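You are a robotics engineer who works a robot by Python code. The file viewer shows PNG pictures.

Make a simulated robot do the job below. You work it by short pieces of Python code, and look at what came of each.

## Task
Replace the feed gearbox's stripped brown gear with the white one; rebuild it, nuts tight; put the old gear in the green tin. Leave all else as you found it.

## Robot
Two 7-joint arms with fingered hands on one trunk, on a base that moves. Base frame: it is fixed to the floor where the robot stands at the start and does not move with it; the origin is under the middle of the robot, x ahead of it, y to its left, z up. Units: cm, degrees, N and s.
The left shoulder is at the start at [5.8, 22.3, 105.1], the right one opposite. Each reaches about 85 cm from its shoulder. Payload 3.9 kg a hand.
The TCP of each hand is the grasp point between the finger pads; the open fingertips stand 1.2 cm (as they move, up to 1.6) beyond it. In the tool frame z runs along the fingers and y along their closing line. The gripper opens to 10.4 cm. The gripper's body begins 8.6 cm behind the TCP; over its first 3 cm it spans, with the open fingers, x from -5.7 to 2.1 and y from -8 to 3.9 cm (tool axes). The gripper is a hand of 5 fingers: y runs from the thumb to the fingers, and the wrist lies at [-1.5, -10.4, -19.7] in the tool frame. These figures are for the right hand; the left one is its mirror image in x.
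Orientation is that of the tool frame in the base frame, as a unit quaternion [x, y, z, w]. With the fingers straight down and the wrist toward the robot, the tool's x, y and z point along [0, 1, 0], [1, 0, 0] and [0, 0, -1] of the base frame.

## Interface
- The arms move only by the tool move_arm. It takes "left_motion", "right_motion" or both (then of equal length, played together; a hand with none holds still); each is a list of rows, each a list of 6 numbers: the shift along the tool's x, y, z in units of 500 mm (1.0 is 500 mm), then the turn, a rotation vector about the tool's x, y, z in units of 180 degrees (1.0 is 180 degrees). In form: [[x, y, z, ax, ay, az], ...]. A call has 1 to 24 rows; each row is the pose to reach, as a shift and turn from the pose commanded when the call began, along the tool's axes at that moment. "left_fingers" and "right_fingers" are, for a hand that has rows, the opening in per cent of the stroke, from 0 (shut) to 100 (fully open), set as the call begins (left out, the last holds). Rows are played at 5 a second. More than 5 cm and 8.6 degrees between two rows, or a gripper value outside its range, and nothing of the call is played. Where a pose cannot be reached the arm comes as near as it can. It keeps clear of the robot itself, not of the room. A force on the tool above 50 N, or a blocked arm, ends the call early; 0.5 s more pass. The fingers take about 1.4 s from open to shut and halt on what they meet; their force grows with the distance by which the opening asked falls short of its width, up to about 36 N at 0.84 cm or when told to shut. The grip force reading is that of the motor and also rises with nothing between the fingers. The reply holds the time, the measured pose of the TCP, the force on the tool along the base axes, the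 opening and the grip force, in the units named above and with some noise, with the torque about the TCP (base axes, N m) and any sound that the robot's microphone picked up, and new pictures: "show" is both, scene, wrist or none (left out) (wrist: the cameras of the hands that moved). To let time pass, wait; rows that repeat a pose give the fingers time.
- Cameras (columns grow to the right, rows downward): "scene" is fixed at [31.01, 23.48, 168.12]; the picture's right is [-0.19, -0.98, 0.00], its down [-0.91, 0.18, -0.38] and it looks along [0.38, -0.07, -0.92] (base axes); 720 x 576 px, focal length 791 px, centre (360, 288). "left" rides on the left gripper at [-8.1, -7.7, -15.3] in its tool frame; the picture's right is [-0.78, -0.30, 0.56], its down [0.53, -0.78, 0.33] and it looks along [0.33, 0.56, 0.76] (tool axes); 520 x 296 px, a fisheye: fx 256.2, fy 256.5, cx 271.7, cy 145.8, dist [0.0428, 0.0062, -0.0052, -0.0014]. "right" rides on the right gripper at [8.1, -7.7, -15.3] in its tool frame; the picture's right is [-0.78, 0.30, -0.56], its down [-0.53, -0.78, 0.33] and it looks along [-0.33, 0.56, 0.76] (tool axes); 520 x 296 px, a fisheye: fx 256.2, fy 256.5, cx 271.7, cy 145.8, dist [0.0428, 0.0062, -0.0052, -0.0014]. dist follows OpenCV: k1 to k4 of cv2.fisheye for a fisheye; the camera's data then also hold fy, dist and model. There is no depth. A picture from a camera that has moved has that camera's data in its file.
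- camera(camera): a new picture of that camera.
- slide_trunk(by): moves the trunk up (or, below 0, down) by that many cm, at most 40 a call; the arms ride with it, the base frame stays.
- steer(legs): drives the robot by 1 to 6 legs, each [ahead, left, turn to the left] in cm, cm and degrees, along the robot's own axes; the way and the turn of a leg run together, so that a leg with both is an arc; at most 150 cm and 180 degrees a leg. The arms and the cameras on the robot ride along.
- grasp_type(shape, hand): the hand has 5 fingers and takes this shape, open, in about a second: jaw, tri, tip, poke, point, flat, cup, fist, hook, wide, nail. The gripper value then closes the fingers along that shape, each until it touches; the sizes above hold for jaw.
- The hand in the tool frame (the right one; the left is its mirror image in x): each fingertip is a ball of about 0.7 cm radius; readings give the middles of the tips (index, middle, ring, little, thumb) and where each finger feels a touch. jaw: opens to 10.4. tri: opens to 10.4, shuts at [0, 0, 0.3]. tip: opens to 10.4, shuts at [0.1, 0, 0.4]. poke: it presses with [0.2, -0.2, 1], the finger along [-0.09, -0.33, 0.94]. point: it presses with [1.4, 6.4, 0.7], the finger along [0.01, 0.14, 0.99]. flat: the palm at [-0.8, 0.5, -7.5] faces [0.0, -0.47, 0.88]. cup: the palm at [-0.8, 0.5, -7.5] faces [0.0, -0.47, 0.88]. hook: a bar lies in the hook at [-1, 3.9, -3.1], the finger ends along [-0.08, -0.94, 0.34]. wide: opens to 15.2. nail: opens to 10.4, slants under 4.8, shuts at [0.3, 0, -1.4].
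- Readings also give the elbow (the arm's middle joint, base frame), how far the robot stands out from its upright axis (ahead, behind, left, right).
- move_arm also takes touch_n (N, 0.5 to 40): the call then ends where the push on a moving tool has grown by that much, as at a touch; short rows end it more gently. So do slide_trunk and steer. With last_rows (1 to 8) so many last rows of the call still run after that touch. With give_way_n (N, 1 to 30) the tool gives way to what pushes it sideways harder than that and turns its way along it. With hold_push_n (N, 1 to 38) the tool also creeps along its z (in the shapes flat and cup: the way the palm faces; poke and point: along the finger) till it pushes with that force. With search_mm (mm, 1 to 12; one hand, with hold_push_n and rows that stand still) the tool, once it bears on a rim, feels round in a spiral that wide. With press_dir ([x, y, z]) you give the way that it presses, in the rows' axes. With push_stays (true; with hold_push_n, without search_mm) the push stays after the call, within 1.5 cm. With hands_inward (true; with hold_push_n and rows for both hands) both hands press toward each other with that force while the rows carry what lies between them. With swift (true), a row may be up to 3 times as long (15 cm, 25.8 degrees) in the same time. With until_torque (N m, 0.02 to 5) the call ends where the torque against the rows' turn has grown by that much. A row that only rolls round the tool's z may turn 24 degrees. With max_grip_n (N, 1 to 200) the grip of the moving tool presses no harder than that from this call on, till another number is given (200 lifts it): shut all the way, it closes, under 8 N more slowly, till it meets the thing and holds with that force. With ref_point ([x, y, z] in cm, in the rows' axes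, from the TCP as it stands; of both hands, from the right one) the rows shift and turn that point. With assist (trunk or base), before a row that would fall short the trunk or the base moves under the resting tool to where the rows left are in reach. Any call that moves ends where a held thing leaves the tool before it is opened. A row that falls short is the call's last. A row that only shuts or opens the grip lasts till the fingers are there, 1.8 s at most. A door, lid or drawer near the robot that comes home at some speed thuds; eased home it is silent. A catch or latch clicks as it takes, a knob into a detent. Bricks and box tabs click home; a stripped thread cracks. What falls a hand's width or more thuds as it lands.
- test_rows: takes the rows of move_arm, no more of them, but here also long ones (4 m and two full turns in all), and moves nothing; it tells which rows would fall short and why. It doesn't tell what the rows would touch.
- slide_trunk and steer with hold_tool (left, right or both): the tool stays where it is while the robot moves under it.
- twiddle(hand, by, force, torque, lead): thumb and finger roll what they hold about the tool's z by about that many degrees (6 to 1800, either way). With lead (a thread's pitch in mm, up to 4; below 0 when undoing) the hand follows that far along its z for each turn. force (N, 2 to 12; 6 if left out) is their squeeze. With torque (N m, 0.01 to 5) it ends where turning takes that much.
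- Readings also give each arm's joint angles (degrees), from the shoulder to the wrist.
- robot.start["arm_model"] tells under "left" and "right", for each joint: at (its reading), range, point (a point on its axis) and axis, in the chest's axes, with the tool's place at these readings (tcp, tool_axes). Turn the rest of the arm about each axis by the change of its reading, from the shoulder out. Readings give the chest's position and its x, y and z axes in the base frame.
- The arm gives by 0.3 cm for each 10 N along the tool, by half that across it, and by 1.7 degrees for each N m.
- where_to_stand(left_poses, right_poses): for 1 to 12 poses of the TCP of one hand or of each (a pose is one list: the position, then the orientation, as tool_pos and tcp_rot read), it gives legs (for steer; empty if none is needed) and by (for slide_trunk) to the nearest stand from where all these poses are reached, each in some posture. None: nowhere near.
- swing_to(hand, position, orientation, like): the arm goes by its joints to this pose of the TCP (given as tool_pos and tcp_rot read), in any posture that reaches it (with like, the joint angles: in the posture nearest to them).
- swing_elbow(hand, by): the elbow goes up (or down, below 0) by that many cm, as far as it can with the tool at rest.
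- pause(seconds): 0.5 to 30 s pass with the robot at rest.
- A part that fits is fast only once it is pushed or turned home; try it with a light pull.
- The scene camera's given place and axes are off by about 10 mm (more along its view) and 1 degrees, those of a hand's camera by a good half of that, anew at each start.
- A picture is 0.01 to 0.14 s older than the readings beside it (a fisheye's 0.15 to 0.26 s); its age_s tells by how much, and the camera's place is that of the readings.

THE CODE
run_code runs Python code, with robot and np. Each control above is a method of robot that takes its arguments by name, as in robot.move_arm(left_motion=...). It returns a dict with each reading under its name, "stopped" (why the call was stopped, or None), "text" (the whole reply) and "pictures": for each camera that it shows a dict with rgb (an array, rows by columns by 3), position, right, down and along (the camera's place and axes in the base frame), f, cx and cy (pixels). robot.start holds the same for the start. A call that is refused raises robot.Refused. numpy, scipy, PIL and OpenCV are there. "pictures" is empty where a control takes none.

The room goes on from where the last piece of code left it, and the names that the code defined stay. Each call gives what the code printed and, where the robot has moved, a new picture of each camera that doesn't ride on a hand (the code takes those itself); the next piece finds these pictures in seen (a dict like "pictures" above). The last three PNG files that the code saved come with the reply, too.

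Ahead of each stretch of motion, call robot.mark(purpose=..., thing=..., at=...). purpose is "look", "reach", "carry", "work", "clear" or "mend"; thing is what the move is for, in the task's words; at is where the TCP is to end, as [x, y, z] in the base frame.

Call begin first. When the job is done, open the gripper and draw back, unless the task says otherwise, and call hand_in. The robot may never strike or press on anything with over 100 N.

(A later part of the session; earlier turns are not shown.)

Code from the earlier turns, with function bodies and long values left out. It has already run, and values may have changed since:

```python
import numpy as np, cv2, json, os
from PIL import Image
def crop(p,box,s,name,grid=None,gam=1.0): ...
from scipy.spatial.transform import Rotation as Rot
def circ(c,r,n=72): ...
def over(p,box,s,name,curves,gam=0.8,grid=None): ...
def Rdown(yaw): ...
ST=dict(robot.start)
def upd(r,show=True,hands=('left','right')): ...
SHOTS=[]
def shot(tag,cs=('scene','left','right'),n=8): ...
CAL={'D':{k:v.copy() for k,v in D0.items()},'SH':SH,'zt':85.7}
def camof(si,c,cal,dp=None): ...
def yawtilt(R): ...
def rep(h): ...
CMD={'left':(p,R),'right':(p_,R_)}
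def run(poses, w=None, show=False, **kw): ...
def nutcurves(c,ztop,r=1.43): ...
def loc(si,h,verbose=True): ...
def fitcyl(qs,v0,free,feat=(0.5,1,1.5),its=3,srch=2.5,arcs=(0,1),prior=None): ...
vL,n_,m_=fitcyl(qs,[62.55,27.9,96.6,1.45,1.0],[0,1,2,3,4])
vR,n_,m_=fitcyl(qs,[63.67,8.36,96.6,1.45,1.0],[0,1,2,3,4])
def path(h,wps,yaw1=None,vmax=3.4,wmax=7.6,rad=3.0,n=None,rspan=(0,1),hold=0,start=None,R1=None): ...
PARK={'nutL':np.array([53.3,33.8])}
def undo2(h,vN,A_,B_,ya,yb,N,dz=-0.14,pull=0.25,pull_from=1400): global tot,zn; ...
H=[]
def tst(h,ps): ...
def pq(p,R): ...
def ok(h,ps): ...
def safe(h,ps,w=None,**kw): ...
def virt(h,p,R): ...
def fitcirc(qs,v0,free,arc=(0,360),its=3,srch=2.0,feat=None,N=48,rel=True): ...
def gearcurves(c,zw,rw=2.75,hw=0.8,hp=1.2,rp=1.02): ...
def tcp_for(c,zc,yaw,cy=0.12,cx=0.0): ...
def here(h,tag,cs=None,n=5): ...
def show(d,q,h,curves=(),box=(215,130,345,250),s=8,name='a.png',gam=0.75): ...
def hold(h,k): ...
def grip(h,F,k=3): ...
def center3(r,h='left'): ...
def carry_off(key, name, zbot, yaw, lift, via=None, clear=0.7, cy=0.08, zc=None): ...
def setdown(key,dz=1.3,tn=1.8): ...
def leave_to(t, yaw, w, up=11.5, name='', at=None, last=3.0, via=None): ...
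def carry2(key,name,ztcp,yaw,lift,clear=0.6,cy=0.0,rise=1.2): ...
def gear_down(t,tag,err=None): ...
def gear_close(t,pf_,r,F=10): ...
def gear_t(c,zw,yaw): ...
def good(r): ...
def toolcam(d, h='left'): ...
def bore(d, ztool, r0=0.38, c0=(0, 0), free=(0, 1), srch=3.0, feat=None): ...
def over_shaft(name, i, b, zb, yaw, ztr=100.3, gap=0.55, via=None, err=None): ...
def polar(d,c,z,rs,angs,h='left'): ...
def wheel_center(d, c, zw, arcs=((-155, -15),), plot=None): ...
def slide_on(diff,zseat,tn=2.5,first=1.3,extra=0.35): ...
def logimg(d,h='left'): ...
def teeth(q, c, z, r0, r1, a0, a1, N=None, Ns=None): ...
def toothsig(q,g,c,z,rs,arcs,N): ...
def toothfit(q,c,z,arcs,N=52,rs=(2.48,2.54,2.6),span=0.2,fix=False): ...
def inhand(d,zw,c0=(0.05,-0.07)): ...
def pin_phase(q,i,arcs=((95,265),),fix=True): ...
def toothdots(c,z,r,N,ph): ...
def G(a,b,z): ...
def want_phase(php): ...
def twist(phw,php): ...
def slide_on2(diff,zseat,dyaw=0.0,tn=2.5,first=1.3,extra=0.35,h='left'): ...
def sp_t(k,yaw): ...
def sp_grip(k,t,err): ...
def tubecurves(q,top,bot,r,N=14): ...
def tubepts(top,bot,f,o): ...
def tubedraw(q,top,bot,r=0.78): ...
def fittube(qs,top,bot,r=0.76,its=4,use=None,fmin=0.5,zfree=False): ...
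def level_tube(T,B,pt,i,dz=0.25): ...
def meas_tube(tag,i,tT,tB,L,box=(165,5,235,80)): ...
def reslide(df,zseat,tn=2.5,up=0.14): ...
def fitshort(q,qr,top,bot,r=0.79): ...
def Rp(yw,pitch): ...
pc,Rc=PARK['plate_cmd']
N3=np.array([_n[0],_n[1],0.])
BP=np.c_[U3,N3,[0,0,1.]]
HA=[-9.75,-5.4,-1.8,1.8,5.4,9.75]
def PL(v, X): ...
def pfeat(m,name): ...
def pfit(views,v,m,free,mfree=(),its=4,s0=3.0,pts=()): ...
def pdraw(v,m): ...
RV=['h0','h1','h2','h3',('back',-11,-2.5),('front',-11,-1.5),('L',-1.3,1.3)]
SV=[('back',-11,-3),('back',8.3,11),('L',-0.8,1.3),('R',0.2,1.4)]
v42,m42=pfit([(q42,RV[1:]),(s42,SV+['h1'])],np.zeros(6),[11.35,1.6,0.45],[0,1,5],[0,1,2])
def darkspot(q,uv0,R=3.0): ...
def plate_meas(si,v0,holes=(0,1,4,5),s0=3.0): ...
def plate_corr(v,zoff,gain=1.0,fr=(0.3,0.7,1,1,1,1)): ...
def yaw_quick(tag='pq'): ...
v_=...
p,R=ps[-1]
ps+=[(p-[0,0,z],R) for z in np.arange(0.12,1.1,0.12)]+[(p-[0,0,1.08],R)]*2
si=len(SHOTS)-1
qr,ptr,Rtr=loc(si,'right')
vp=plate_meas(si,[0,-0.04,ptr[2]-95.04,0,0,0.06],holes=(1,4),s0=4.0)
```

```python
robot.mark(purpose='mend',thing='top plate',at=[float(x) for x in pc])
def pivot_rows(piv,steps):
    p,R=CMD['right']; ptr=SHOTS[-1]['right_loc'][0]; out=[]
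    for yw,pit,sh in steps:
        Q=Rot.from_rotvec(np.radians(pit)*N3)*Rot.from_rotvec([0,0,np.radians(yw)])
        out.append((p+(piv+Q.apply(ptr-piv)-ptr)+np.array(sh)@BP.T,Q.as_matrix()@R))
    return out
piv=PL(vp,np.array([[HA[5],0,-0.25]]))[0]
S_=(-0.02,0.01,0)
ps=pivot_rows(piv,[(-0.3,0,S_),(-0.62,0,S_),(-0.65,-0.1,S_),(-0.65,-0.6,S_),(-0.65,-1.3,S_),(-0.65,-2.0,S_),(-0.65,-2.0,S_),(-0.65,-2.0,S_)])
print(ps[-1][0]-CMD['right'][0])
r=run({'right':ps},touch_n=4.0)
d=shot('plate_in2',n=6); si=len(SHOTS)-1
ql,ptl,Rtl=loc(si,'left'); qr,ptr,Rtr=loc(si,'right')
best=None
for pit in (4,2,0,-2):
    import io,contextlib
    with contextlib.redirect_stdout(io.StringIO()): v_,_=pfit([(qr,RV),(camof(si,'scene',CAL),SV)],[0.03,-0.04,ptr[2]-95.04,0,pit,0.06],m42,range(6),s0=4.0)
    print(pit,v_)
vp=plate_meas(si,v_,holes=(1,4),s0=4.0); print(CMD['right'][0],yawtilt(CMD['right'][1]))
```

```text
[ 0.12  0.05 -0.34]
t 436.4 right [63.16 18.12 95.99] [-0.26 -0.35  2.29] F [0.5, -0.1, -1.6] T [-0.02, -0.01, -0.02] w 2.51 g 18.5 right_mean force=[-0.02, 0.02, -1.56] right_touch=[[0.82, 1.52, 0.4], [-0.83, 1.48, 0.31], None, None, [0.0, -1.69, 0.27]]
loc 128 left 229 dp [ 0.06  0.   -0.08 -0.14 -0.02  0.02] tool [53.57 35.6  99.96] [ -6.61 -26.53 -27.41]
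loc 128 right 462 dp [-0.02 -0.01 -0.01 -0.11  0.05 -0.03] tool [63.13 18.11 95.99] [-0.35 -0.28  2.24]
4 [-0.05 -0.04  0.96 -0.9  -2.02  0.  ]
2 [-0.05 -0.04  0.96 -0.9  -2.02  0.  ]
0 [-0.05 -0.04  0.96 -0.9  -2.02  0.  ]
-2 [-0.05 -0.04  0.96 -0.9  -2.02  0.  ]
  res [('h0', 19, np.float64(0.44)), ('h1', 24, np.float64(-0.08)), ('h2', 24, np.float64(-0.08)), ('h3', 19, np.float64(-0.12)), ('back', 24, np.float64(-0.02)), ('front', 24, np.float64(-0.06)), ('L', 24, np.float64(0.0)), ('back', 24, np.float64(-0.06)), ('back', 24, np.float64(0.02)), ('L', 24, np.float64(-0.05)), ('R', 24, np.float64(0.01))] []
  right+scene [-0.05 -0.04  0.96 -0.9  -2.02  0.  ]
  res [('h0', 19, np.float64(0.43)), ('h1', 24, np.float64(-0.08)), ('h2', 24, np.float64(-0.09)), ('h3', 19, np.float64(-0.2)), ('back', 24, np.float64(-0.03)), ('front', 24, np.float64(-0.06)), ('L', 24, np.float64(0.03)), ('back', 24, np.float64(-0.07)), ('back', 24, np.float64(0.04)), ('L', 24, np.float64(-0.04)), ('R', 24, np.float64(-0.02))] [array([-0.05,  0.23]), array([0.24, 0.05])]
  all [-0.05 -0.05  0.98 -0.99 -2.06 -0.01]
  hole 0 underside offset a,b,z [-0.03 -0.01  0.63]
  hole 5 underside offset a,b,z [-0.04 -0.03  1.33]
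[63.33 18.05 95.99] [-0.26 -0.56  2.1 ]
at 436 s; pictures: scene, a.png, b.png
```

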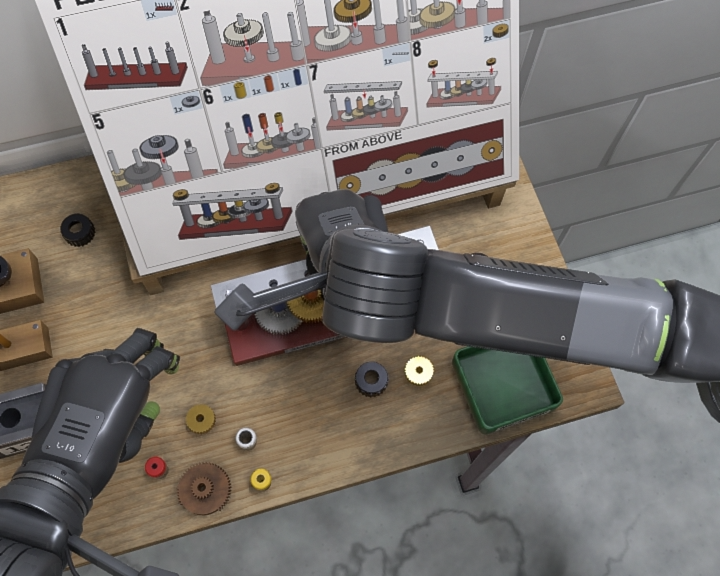

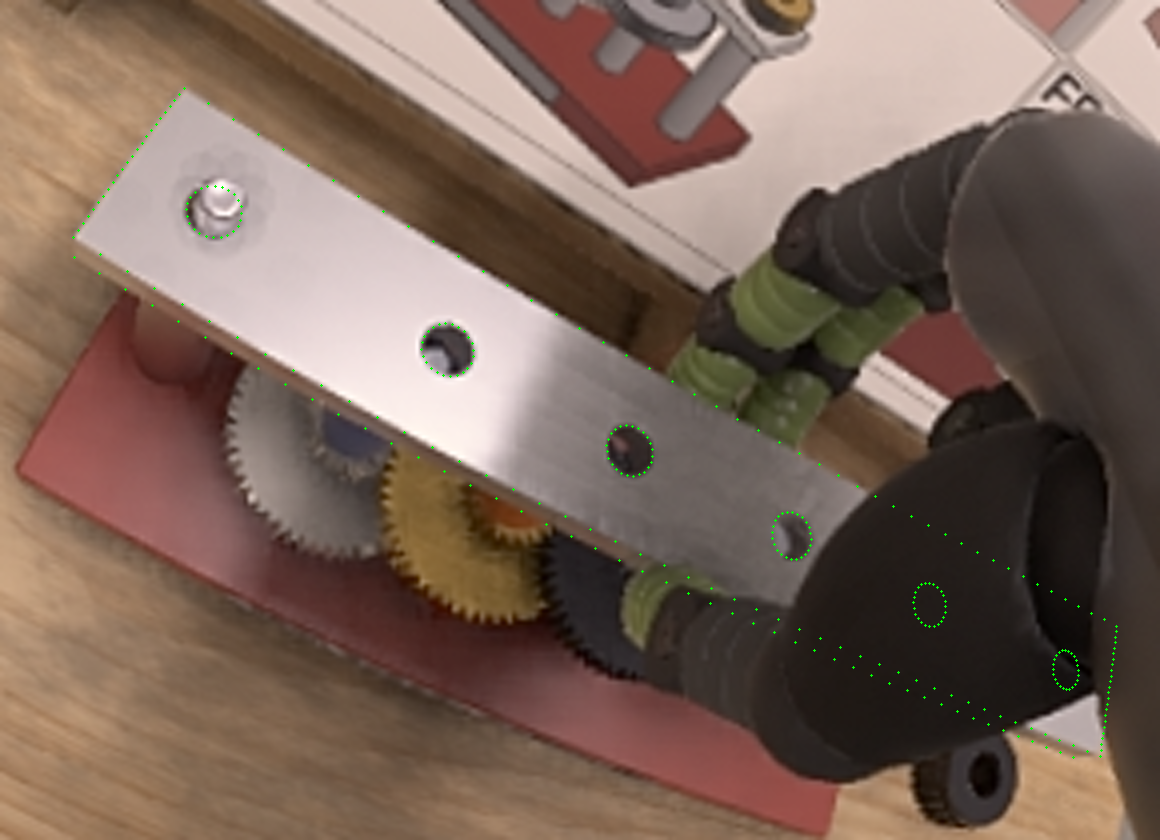

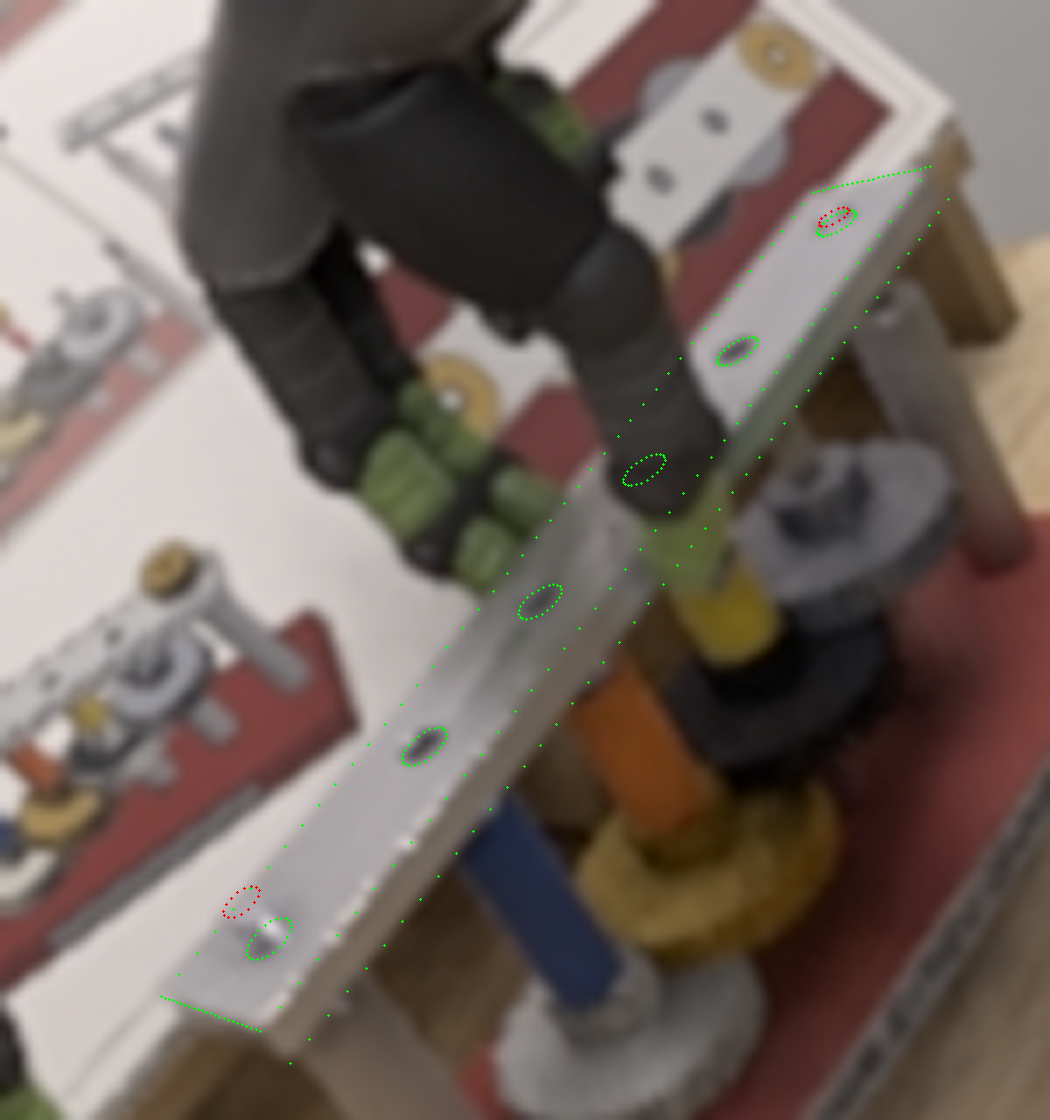

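```python
robot.mark(purpose='work',thing='top plate',at=[float(x) for x in pc])
v_=vp.copy(); v_[3]=-0.6
ps=plate_corr(v_,0.75,fr=(0.35,0.7,1)); p,R=ps[-1]
ps+=[(p-[0,0,z],R) for z in np.arange(0.12,1.25,0.12)]
r=run({'right':ps},touch_n=4.5)
d=shot('plate_seat',n=6); si=len(SHOTS)-1
ql,ptl,Rtl=loc(si,'left'); qr,ptr,Rtr=loc(si,'right')
vp=plate_meas(si,[0.01,-0.04,0.0,0,0,0.06],holes=(),s0=4.0); print(CMD['right'][0],yawtilt(CMD['right'][1]))
```

```text
rot [ 2.09 -0.48  0.07] shift [ 0.01 -0.06 -0.23]
t 439.4 right [63.29 17.94 95.15] [ 1.83 -0.61  2.29] F [0.7, -1.2, -0.6] T [0.0, -0.05, 0.05] w 2.51 g 18.1 right_touch=[[0.79, 1.5, 0.34], [-0.86, 1.5, 0.34], None, None, [0.1, -1.62, 0.24]]
    ["stopped in row 13 (right hand): the force on the tool changed by as much as was asked; the commanded pose now lies on the row's line, as far along as the tool got"]
loc 129 left 232 dp [ 0.04  0.02 -0.06 -0.14  0.01 -0.  ] tool [53.6  35.59 99.93] [ -6.65 -26.49 -27.44]
loc 129 right 446 dp [-0.15  0.12 -0.01  0.04 -0.02  0.14] tool [63.16 18.02 95.03] [ 1.94 -0.67  2.21]
  res [('h0', 19, np.float64(-0.49)), ('h1', 24, np.float64(0.14)), ('h2', 24, np.float64(-0.07)), ('h3', 24, np.float64(0.05)), ('back', 24, np.float64(-0.01)), ('front', 24, np.float64(-0.01)), ('L', 24, np.float64(-0.02)), ('back', 24, np.float64(0.01)), ('back', 24, np.float64(-0.0)), ('L', 24, np.float64(-0.06)), ('R', 24, np.float64(-0.04))] []
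  right+scene [ 0.03 -0.01  0.02 -0.31 -0.11 -0.23]
  res [('h0', 19, np.float64(-0.49)), ('h1', 24, np.float64(0.14)), ('h2', 24, np.float64(-0.07)), ('h3', 24, np.float64(0.05)), ('back', 24, np.float64(-0.01)), ('front', 24, np.float64(-0.01)), ('L', 24, np.float64(-0.02)), ('back', 24, np.float64(0.01)), ('back', 24, np.float64(-0.0)), ('L', 24, np.float64(-0.06)), ('R', 24, np.float64(-0.04))] []
  all [ 0.03 -0.01  0.02 -0.31 -0.11 -0.23]
  hole 0 underside offset a,b,z [ 0.02  0.07 -0.  ]
  hole 5 underside offset a,b,z [ 0.02 -0.02  0.04]
[63.17 18.03 95.01] [ 1.83 -0.94  2.33]
at 439 s; pictures: scene, a.png, b.png
```

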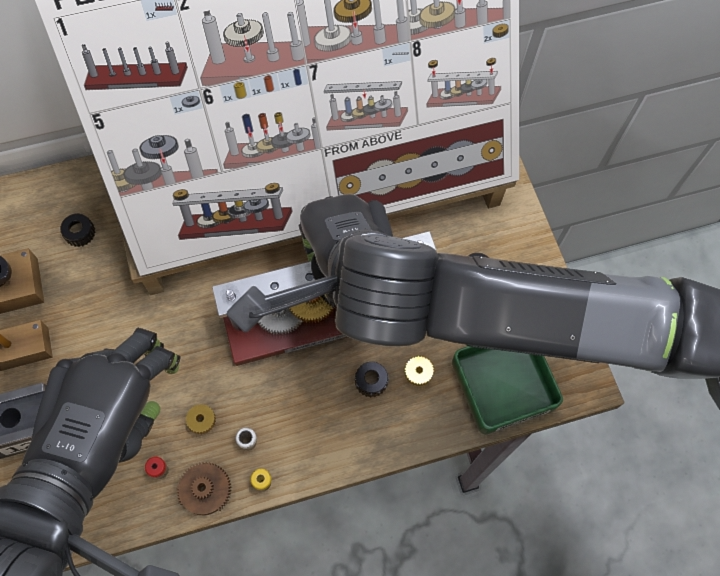

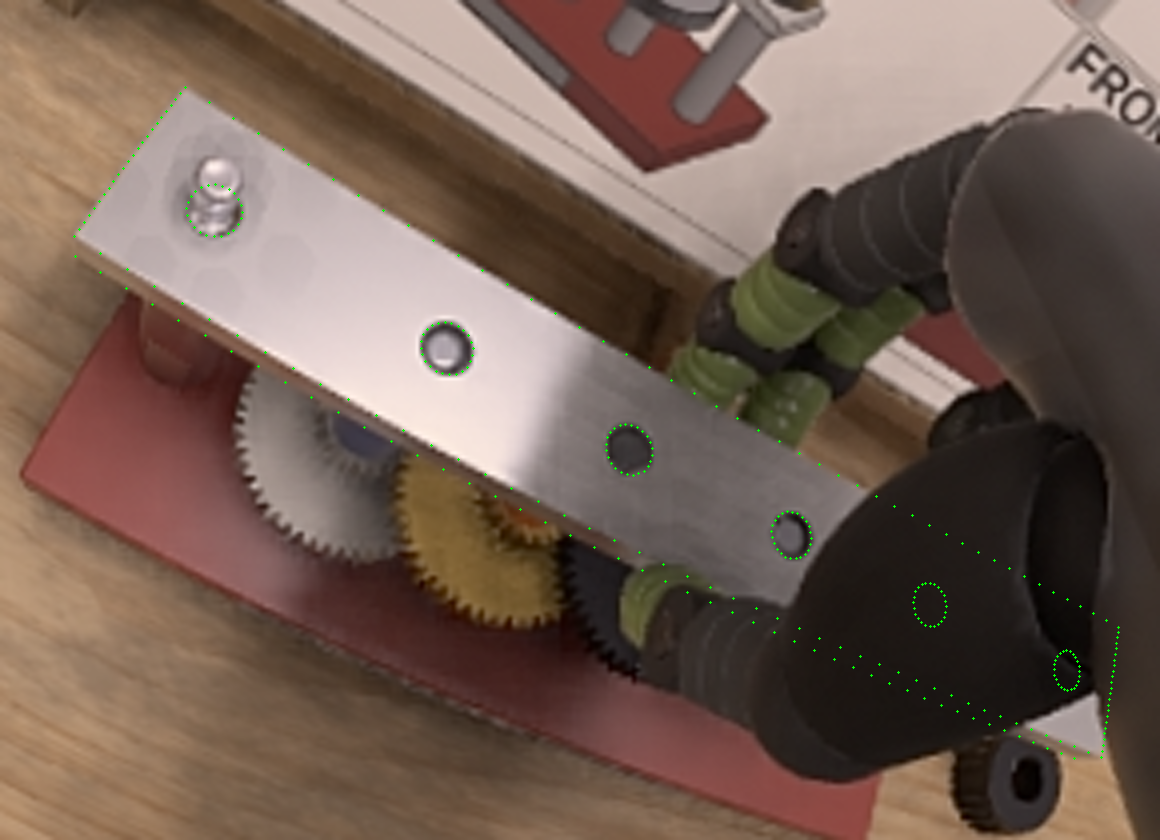

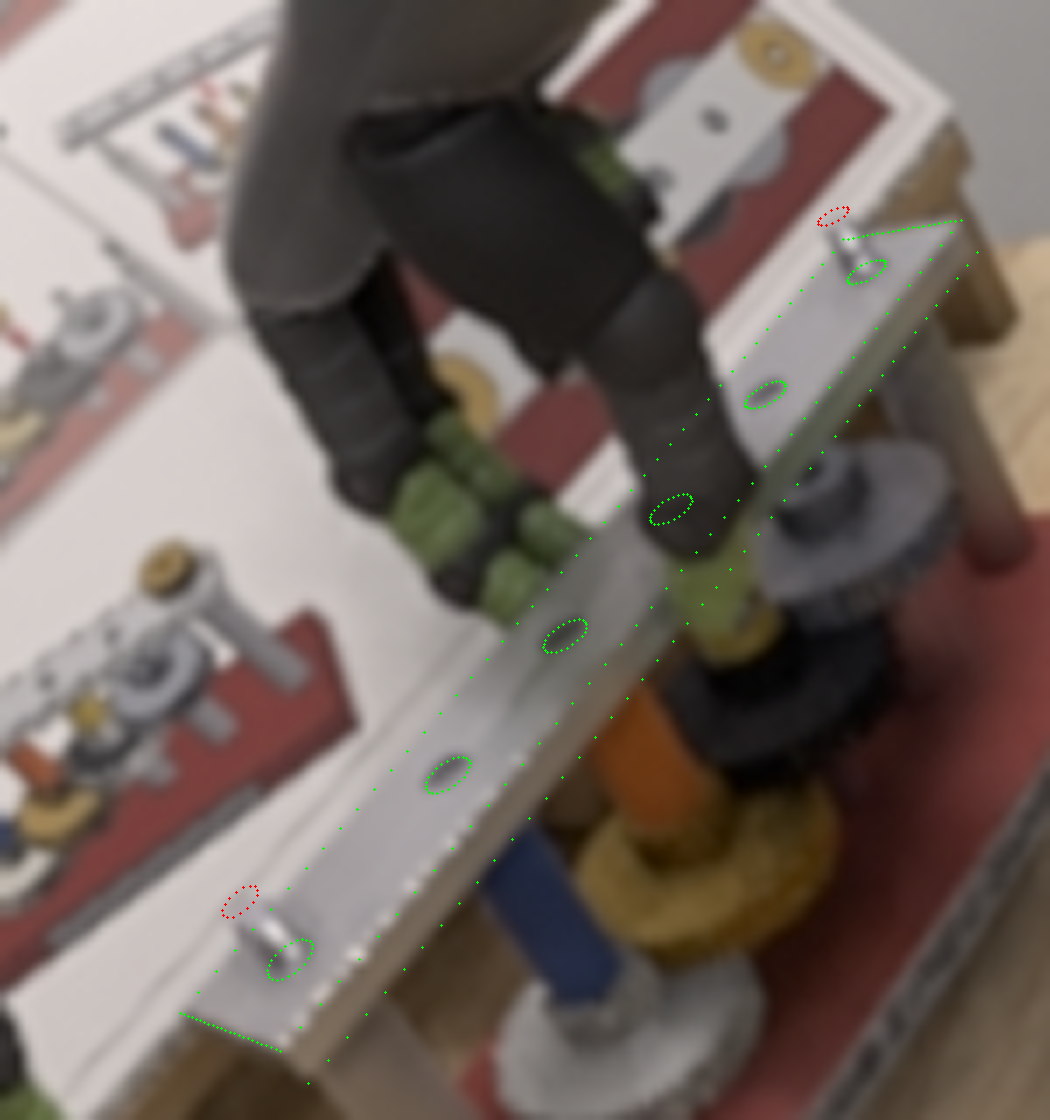

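```python
print(SHOTS[41]['st']['right_gripper_width'])
print({k:(v if not isinstance(v,tuple) else (v[0],yawtilt(v[1]))) for k,v in PARK.items()})
print([(i,s_['tag']) for i,s_ in enumerate(SHOTS[:41]) if s_['tag']!='m'])
print(vL,vR)
base=SHOTS[120]['right']['rgb']; ims=[]
pl=np.array([G(a,b,95.05) for a in np.linspace(-11.3,11.3,40) for b in (-1.6,1.6)])
for tp,yw,pi_ in (((53,-15,101),52,24),((52,-17,102),55,26),((55,-15,101),60,26)):
    qq=virt('right',tp,Rp(yw,pi_)); qq['rgb']=base
    print(tp,yw,'cam',qq['position'],'wrist',np.array(tp)+Rp(yw,pi_)@[-1.5,-10.4,-19.7])
    ims.append(over(qq,(0,0,520,296),1,None,[pl,(circ(G(-9.79,0,97),1.43),(255,0,0)),(circ(G(9.77,0,97),1.43),(255,0,0))]))
    p,R=CMD['right']
    ps=[(p+[0,0,0.03],R),(p+[0,0,0.2],R),(p+[0,0,1.2],R)]
    rest=path('right',[np.array([p[0],p[1],101.5]),np.array([56,5,102]),np.array(tp)],start=ps[-1],R1=Rp(yw,pi_),rad=3,vmax=3.6,wmax=7,rspan=(0.15,1))
    print(len(rest),tst('right',ps+rest))
Image.fromarray(np.hstack(ims)).save('a.png')
qs=camof(120,'scene',CAL)
for c in ((53.4,33.85),(53.4,10.2)):
    print(fitcyl([qs],[*c,87.4,1.43,1.0],[0,1]),fitcirc([qs],[*c,87.4,0.4],[0,1]))
```

```text
5.32
{'nutL': array([53.3, 33.8]), 'nutL_cmd': array([53.3 , 33.81, 87.28]), 'nutR': array([53.3, 10.2]), 'g4': array([47.6, 11.8]), 'g3': array([47.3, 20. ]), 'g2': array([54.2, 22.8]), 'g1': array([46.2, 34.2]), 'sp1': array([52.4, 43. ]), 'sp2': array([57.9, 42. ]), 'sp3': array([63.3, 43.3]), 'nutR_cmd': array([53.34, 10.14, 87.23]), 'plate_cmd': (array([63.19, 18.09, 94.97]), array([ 0.  , -0.  ,  3.34]))}
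[(0, 'start'), (1, 'aboveL'), (2, 'atL'), (3, 'tw1'), (4, 'back1'), (5, 'fw1'), (6, 'back2'), (22, 'nutLdown'), (23, 'nutLparked'), (24, 'aboveR'), (38, 'layout'), (39, 'bothoff'), (40, 'abovePlate')]
[62.56 27.91 96.74  1.39  1.13] [63.69  8.34 96.63  1.43  1.02]
(53, -15, 101) 52 cam [ 39.04 -19.87 112.26] wrist [ 43.4  -29.72 114.77]
15 right hand would fall short: row 16, 17, 18 (row 16: joint 7 at its end (1 is at the shoulder); short by 0.8 cm and 1.0 degrees; another posture of the arm reaches the last pose; with assist the robot looks for a place from which the rows are in reach)
(52, -17, 102) 55 cam [ 38.09 -22.91 112.82] wrist [ 42.91 -32.59 115.15]
16 right hand would fall short: row 16, 17, 18, 19 (row 16: joint 7 at its end (1 is at the shoulder); short by 0.7 cm and 1.0 degrees; another posture of the arm reaches the last pose; with assist the robot looks for a place from which the rows are in reach)
(55, -15, 101) 60 cam [ 41.66 -22.1  111.82] wrist [ 47.31 -31.32 114.15]
15 right hand would fall short: row 15, 16, 17, 18 (row 15: joint 7 at its end (1 is at the shoulder); short by 1.7 cm and 3.0 degrees; another posture of the arm reaches the last pose; with assist the robot looks for a place from which the rows are in reach)
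(array([53.24, 33.71, 87.4 ,  1.43,  1.  ]), 42, np.float64(0.11529828935749499)) (array([53.23, 33.71, 87.4 ,  0.4 ]), 48, np.float64(0.12))
(array([53.34, 10.24, 87.4 ,  1.43,  1.  ]), 60, np.float64(0.2903483090868074)) (array([53.26, 10.26, 87.4 ,  0.4 ]), 48, np.float64(0.37))
at 439 s; pictures: scene, a.png
```

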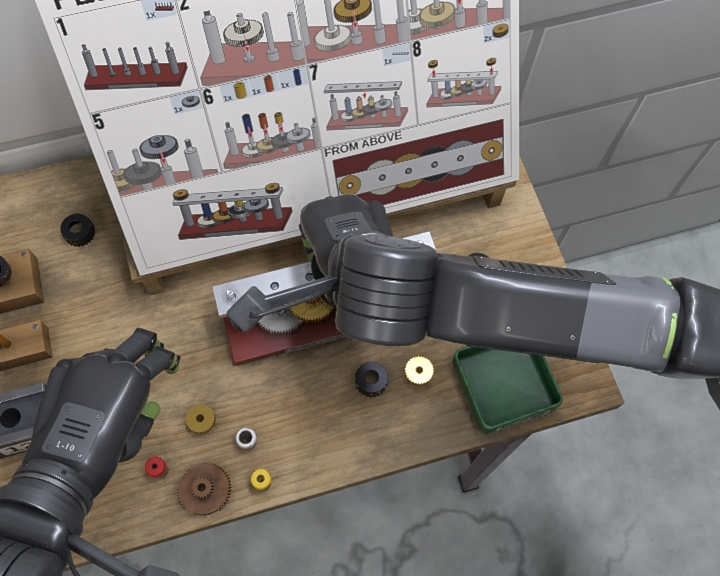

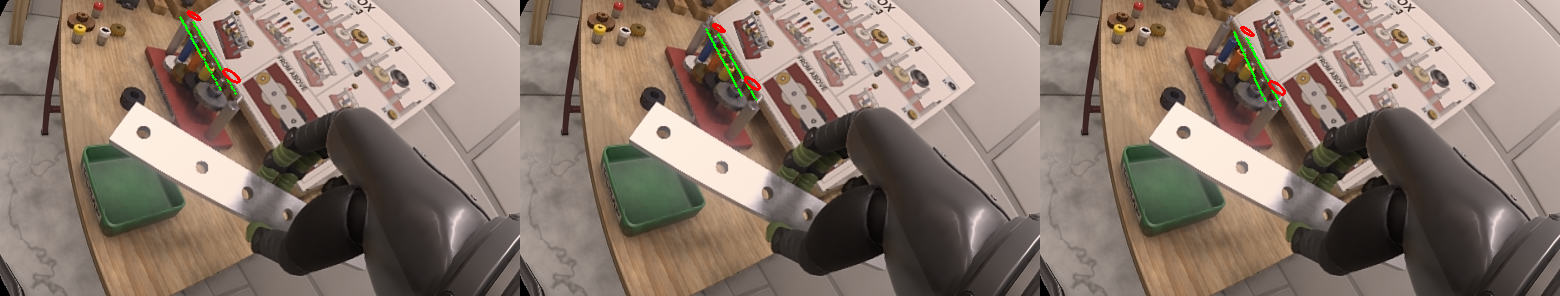

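```python
ims=[]
for tp,yw,pi_ in (((55,-15,102),44,28),((56,-16,103),44,30),((57,-15,102),45,28)):
    qq=virt('right',tp,Rp(yw,pi_)); qq['rgb']=base
    print(tp,yw,'cam',qq['position'],'wrist',np.array(tp)+Rp(yw,pi_)@[-1.5,-10.4,-19.7])
    ims.append(over(qq,(0,0,520,296),1,None,[pl,(circ(G(-9.79,0,97),1.43),(255,0,0)),(circ(G(9.77,0,97),1.43),(255,0,0))]))
    p,R=CMD['right']
    ps=[(p+[0,0,0.03],R),(p+[0,0,0.2],R),(p+[0,0,1.2],R)]
    rest=path('right',[np.array([p[0],p[1],101.5]),np.array([57,3,102]),np.array(tp)],start=ps[-1],R1=Rp(yw,pi_),rad=3,vmax=3.6,wmax=7,rspan=(0.15,1))
    print(len(rest),tst('right',ps+rest))
Image.fromarray(np.hstack(ims)).save('a.png')
for si in (2,22,23):
    s_=SHOTS[si]['st']; print(si,s_['left_tool_pos'],s_['left_gripper_width'],s_['left_fingertips'],s_.get('left_touch'))
ims=[crop(SHOTS[i]['left'],(220,130,340,250),5,None,10,0.7) for i in (2,22,23)]
Image.fromarray(np.hstack(ims)).save('b.png')
print(H)
```

```text
(55, -15, 102) 44 cam [ 39.96 -18.4  112.37] wrist [ 42.78 -28.88 114.51]
15 every row is in reach
(56, -16, 103) 44 cam [ 40.7  -19.65 112.9 ] wrist [ 43.48 -30.18 114.86]
15 every row is in reach
(57, -15, 102) 45 cam [ 42.02 -18.66 112.37] wrist [ 45.03 -29.09 114.51]
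15 right hand would fall short: row 18 (row 18: joint 7 at its end (1 is at the shoulder); short by 0.5 cm and 2.0 degrees; another posture of the arm reaches the last pose; with assist the robot looks for a place from which the rows are in reach)
2 [62.25, 27.71, 96.63] 5.24 [[-0.02, 3.36, 0.43], [0.91, -0.38, -4.67], [2.55, -0.69, -5.57], [3.6, -0.81, -6.22], [-0.01, -3.47, 0.42]] None
22 [53.33, 33.83, 88.35] 2.43 [[-0.05, 1.83, 0.46], [0.79, -0.27, -5.79], [2.48, -0.42, -6.53], [3.67, -0.53, -7.07], [0.03, -2.03, 0.12]] [[0.0, 1.46, 0.38], None, None, None, [0.01, -1.39, 0.34]]
23 [53.99, 38.0, 97.07] 3.79 [[-0.01, 2.61, 0.4], [0.94, -0.47, -4.8], [2.58, -0.68, -5.45], [3.6, -0.73, -6.17], [0.09, -2.69, 0.17]] [[0.0, 1.36, 0.39], None, None, None, [-0.06, -1.51, 0.37]]
[(157, 96.636), (314, 96.684), (471, 96.744), (628, 96.788), (785, 96.828), (942, 96.88), (1099, 96.933), (1256, 96.973), (1413, 97.014), (1570, 97.07)]
at 439 s; pictures: scene, a.png, b.png
```

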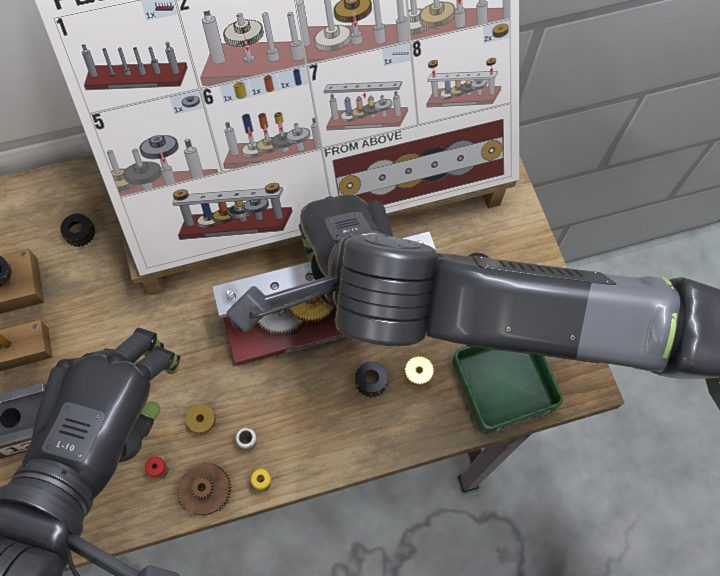

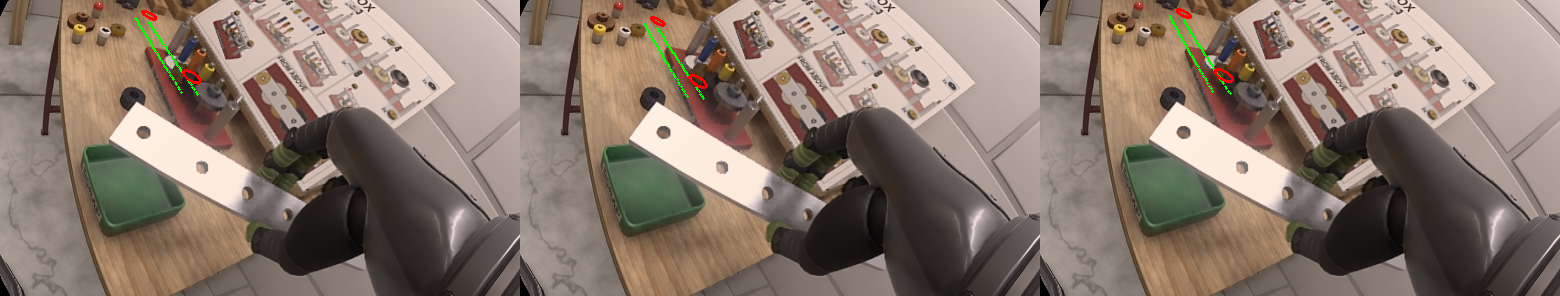

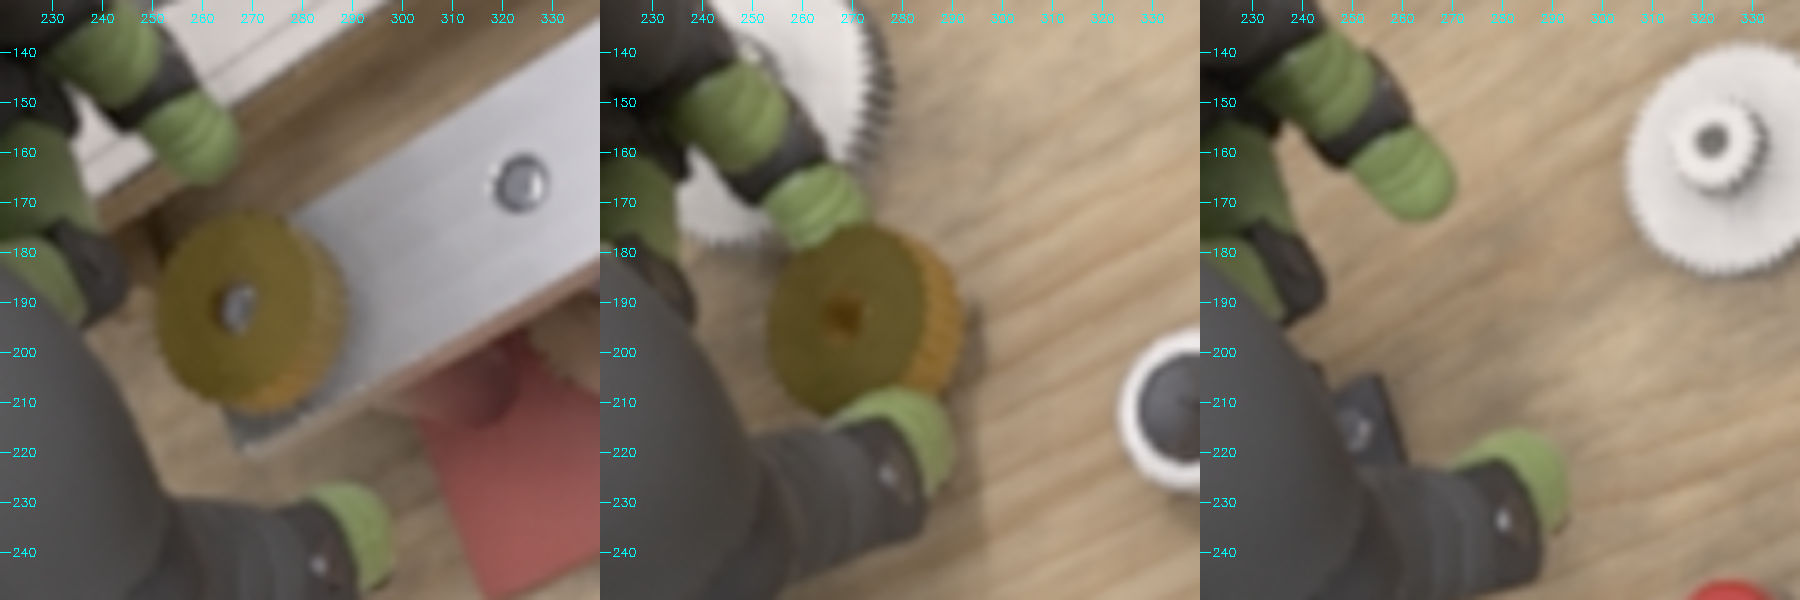

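```python
tp=np.array([55.5,-15.5,102.5]); RR=Rp(44,30)
robot.mark(purpose='clear',thing='top plate',at=[float(x) for x in tp])
p,R=CMD['right']
ps=[(p+[0,0,0.01],R),(p+[0,0,0.05],R),(p+[0,0,0.25],R),(p+[0,0,1.3],R)]
rest=path('right',[np.array([p[0],p[1],101.5]),np.array([57,3,102]),tp],start=ps[-1],R1=RR,rad=3,vmax=3.6,wmax=7,rspan=(0.15,1))
r=safe('right',ps+rest,w=5.0)
cN=np.array([53.24,33.71]); YN=15.0
t=np.array([*cN,87.36])-Rdown(YN)@[0,0.0,0]
robot.mark(purpose='reach',thing='left nut',at=[float(x) for x in t])
r=upd(robot.grasp_type(shape='tip',hand='left'),False,('left',))
ps=path('left',[np.array([53.3,33.9,93.5]),t+[0,0,2.6]],YN,rad=2.0,vmax=2.5,wmax=7,rspan=(0,0.85),hold=1)
r=safe('left',ps,w=3.9)
d,q,pf,Rt=here('left','nutL_pre',('left','right','scene'))
v,n_,m_=fitcyl([q],[*cN,87.4,1.43,1.0],[0,1]); print(v,n_,m_,fitcirc([q],[*cN,87.4,0.35],[0,1]))
qs=camof(len(SHOTS)-1,'scene',CAL); v2,n_,m_=fitcyl([q,camof(120,'scene',CAL)],[*cN,87.4,1.43,1.0],[0,1,2,3,4]); print(v2,n_,m_)
show(d,q,'left',nutcurves(v,87.4),box=(220,130,350,260),s=7,name='a.png',gam=0.7)
vp,_=pfit([(qs,[('back',-11,11),('front',-11,11),('L',-1.3,1.3),('R',-1.3,1.3),'h1','h2','h3','h4'])],v42,m42,[0,1,2,4,5]); print(vp)
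over(qs,(195,215,455,375),5,'b.png',pdraw(v42,m42))
```

```text
t 445.2 right [ 55.42 -15.74 102.39] [ 11.23 -28.87  41.82] F [0.3, -1.1, 0.1] T [-0.02, -0.03, -0.03] w 5.0 g 0.2
t 449.7 left [53.57 33.94 90.08] [-0.17 -0.09 15.05] F [-0.7, 0.9, -0.4] T [0.03, -0.01, 0.01] w 3.94 g 0.0
  here nutL_pre 130 loc [53.4  33.72 90.01] [-0.2   0.01 15.07] cam [53.57 33.94 90.08] cmd [53.24 33.71 89.96] err [0.21 0.07 0.07]
[53.23 33.72 87.4   1.43  1.  ] 60 0.07120189249438218 (array([53.23, 33.68, 87.4 ,  0.35]), 48, np.float64(0.2))
[53.23 33.71 87.43  1.43  1.  ] 102 0.07781558888088254
  res [('back', 24, np.float64(-0.09)), ('front', 24, np.float64(0.13)), ('L', 24, np.float64(0.0)), ('R', 24, np.float64(-0.01)), ('h1', 24, np.float64(-0.11)), ('h2', 24, np.float64(-0.07)), ('h3', 24, np.float64(-0.04)), ('h4', 24, np.float64(-0.03))] []
[ 0.04 -0.06  0.01  0.   -0.32 -0.1 ]
at 450 s; pictures: scene, a.png, b.png
```

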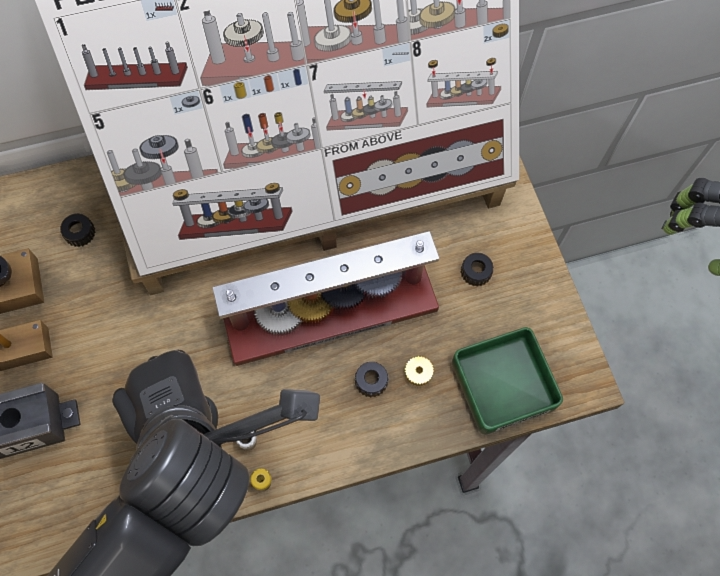

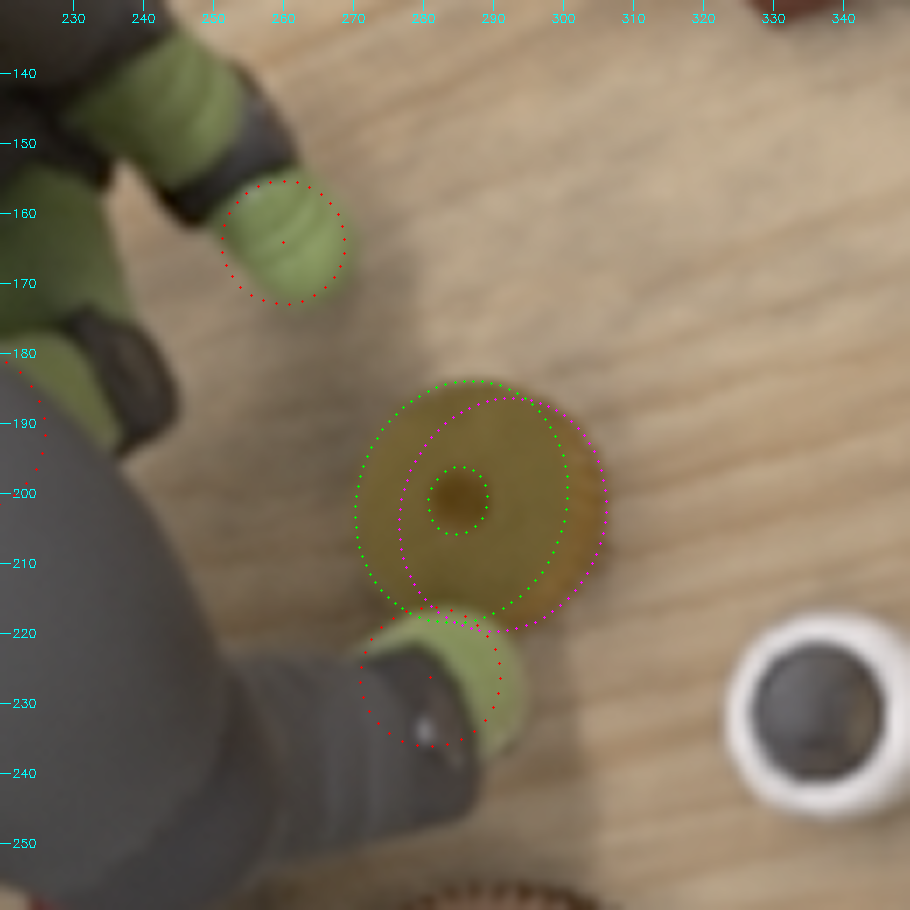

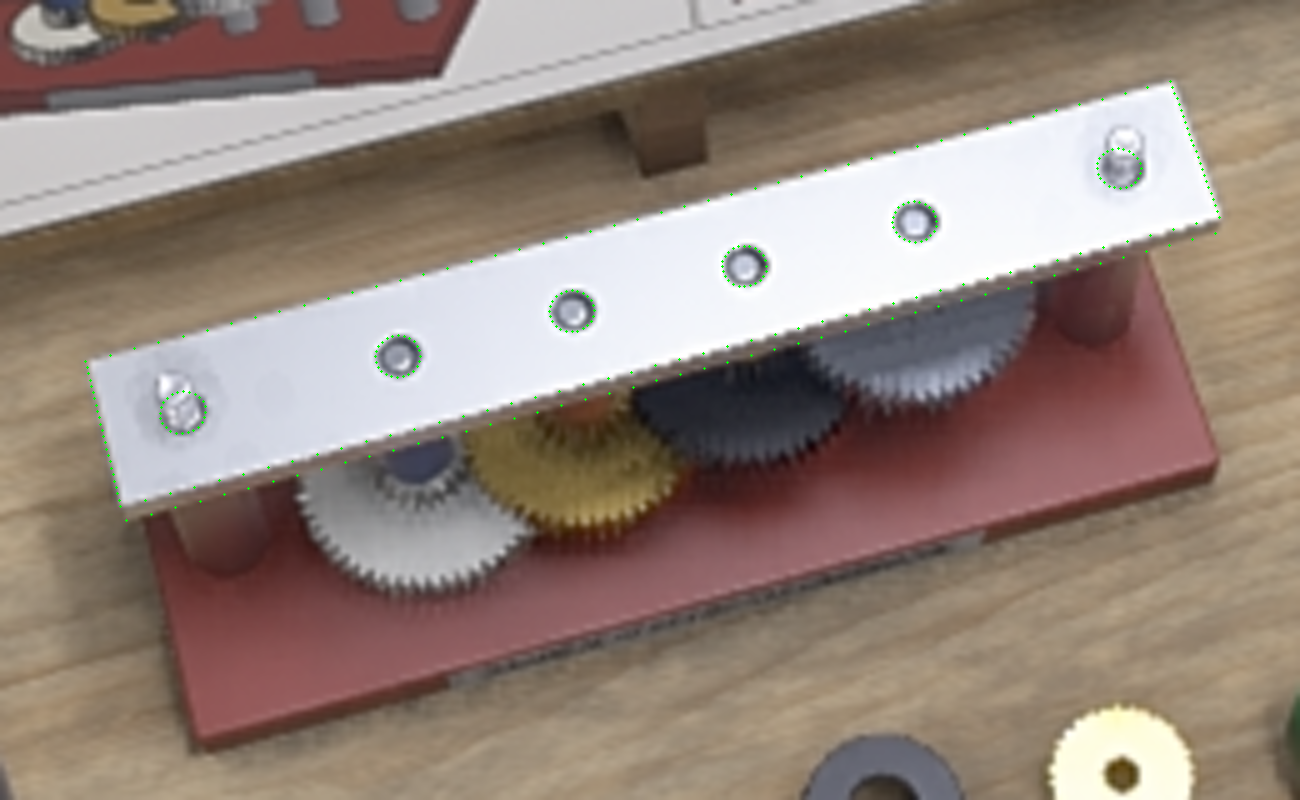

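```python
def nut_pick(cN,yaw,err,tag):
    t=np.array([*cN,87.34])-Rdown(yaw)@[0,0.02,0]
    r,d,q,pf,Rt=gear_down(t,tag+'_down',err=np.array(err))
    v,n_,m_=fitcyl([q],[*cN,87.43,1.43,1.0],[0,1]); pt=d['left_loc'][0]; print('  nut in tool',Rt.T@(np.r_[v[:2],87.43]-pt),n_,m_)
    e=np.r_[v[:2],0]-Rdown(yaw)@[0,0.02,0]-np.r_[pt[:2],0]
    if np.abs(e).max()>0.35: print('too far'); return r,d,q,pf,Rt
    p,R=CMD['left']; sh=e*0.8
    r=run({'left':[(p+sh,R),(p+sh+[0,0,0.001],R),(p+sh,R),(p+sh+[0,0,0.001],R)]},{'left':0},max_grip_n=10)
    d,q,pf,Rt=here('left',tag+'_grip',n=6); pt=d['left_loc'][0]
    v,n_,m_=fitcyl([q],[*cN,87.43,1.43,1.0],[0,1]); print('  nut in tool',Rt.T@(np.r_[v[:2],87.43]-pt),n_,m_)
    d['nut_t']=Rt.T@(np.r_[v[:2],87.43]-pt)
    over(q,(235,150,325,240),10,'a.png',nutcurves(v,87.43),gam=0.7)
    return r,d,q,pf,Rt
r,d,q,pf,Rt=nut_pick(np.array([53.23,33.71]),YN,[0.12,0.0,0.08],'nL')
```

```text
t 450.8 left [53.23 33.71 87.31] [-0.09  0.04 15.08] F [-0.8, -0.2, 0.8] T [-0.03, 0.0, 0.0] w 3.9 g 0.1 left_mean force=[-0.05, 0.03, 0.37] left_touch=[None, None, None, None, [-0.4, -3.11, 1.23]]
  here nL_down 131 loc [53.27 33.85 87.27] [-0.19  0.02 15.09] cam [53.23 33.71 87.31] cmd [53.09 33.7  87.26] err [0.17 0.11 0.02]
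  off [ 0.05  0.11 -0.06]
  nut in tool [-0.13 -0.09 -0.16] 60 0.09209636320646244
t 452.1 left [53.29 33.75 87.29] [-0.18 -0.1  15.06] F [0.6, -0.2, 1.8] T [0.04, -0.06, 0.03] w 2.58 g 10.0 left_mean force=[-0.45, 0.11, 1.48] left_touch=[[-0.06, 1.68, 0.59], None, None, None, [-0.14, -1.29, 0.24]]
  here nL_grip 132 loc [53.25 33.77 87.3 ] [-0.2   0.03 15.08] cam [53.29 33.75 87.29] cmd [53.03 33.58 87.26] err [0.23 0.18 0.04]
  nut in tool [-0.03  0.13 -0.13] 57 0.11173467289504606
at 452 s; pictures: scene, a.png
```

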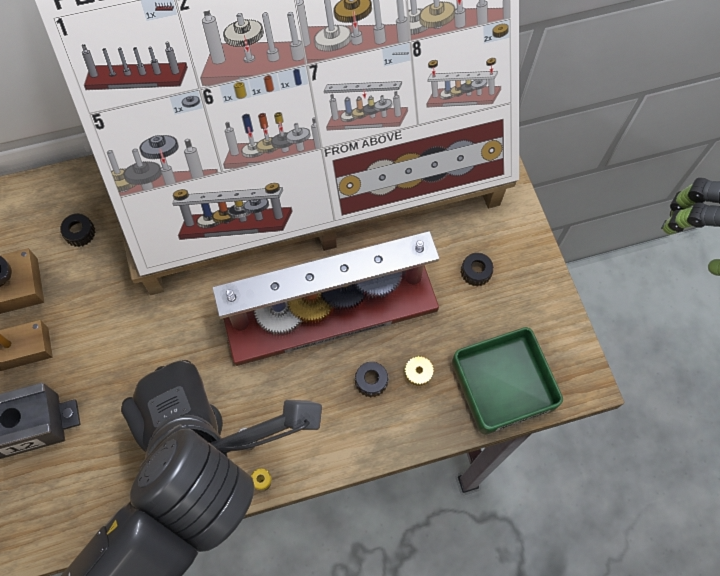

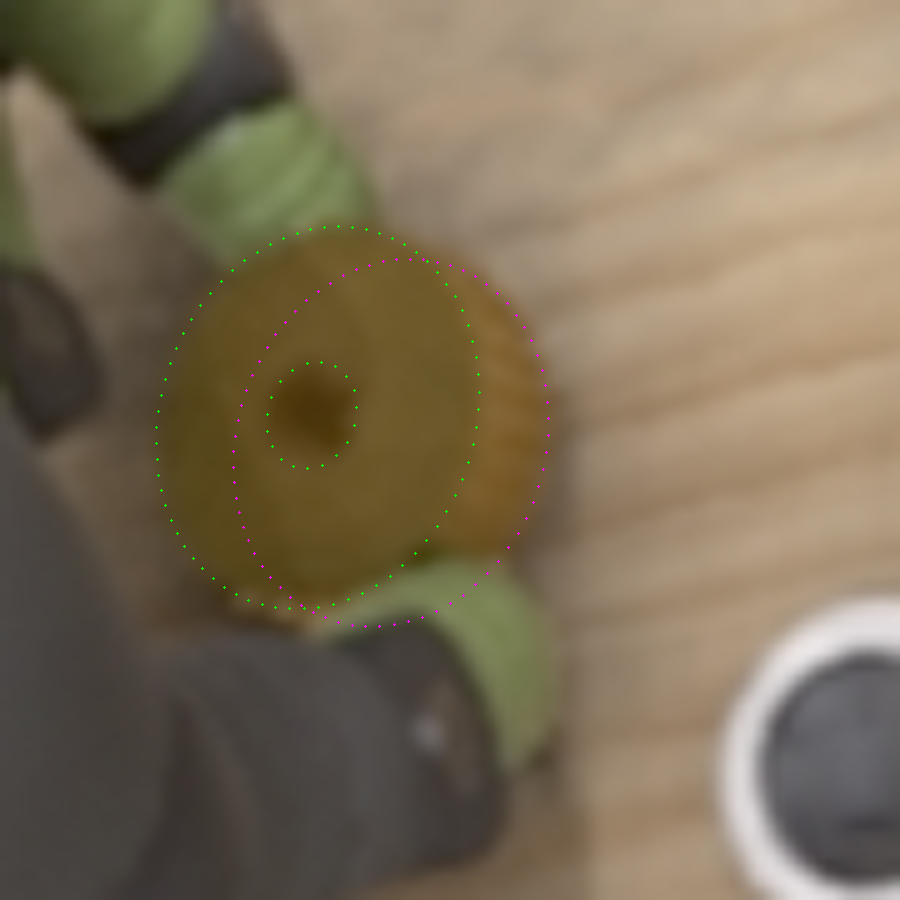

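```python
SL=np.array([62.57,27.89]); SR=np.array([63.69,8.34])
def nut_carry_rows(S,yaw,b,zt=98.45,err=(0.1,0,0.08),via=None):
    p,R=CMD['left']; tg=np.r_[S,zt]-Rdown(yaw)@[b[0],b[1],0]-np.array(err)
    ps=[(p+[0,0,z],R) for z in (0.3,1.0)]
    wps=[np.array([p[0]+0.5,p[1],99.0 ])]+([np.array(via,float)] if via is not None else [])+[np.array([tg[0],tg[1],100.6]),tg]
    rest=path('left',wps,yaw,start=ps[-1],rad=2.2,vmax=2.4,wmax=7.6,rspan=(0.05,0.9))
    return ps+rest+[rest[-1]]*2
for yw in (80,90,100):
    ps=nut_carry_rows(SL,yw,[0,0.05]); print(yw,len(ps),tst('left',ps[:24]))
    base_=[ps[i] for i in (1,5,8,11,14,len(ps)-1)]
    for ye in (-80,-95):
        pp=base_+[(np.r_[SL,96.6],Rdown(y_)) for y_ in np.linspace(yw,ye,10)]+[(np.r_[SL,96.6],Rdown(y_)) for y_ in np.linspace(ye,yw,6)[1:]]
        print('   ',ye,tst('left',pp)[:200])
print(ST['left_joint angles'],ST['left_elbow'])
```

```text
80 18 every row is in reach
    -80 every row is in reach
    -95 every row is in reach
90 20 every row is in reach
    -80 every row is in reach
    -95 every row is in reach
100 22 every row is in reach
    -80 every row is in reach
    -95 every row is in reach
[84.4, 68.0, -71.0, 121.5, 54.1, -82.7, 67.6] [22.63, 55.16, 103.39]
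at 452 s; pictures: scene
```

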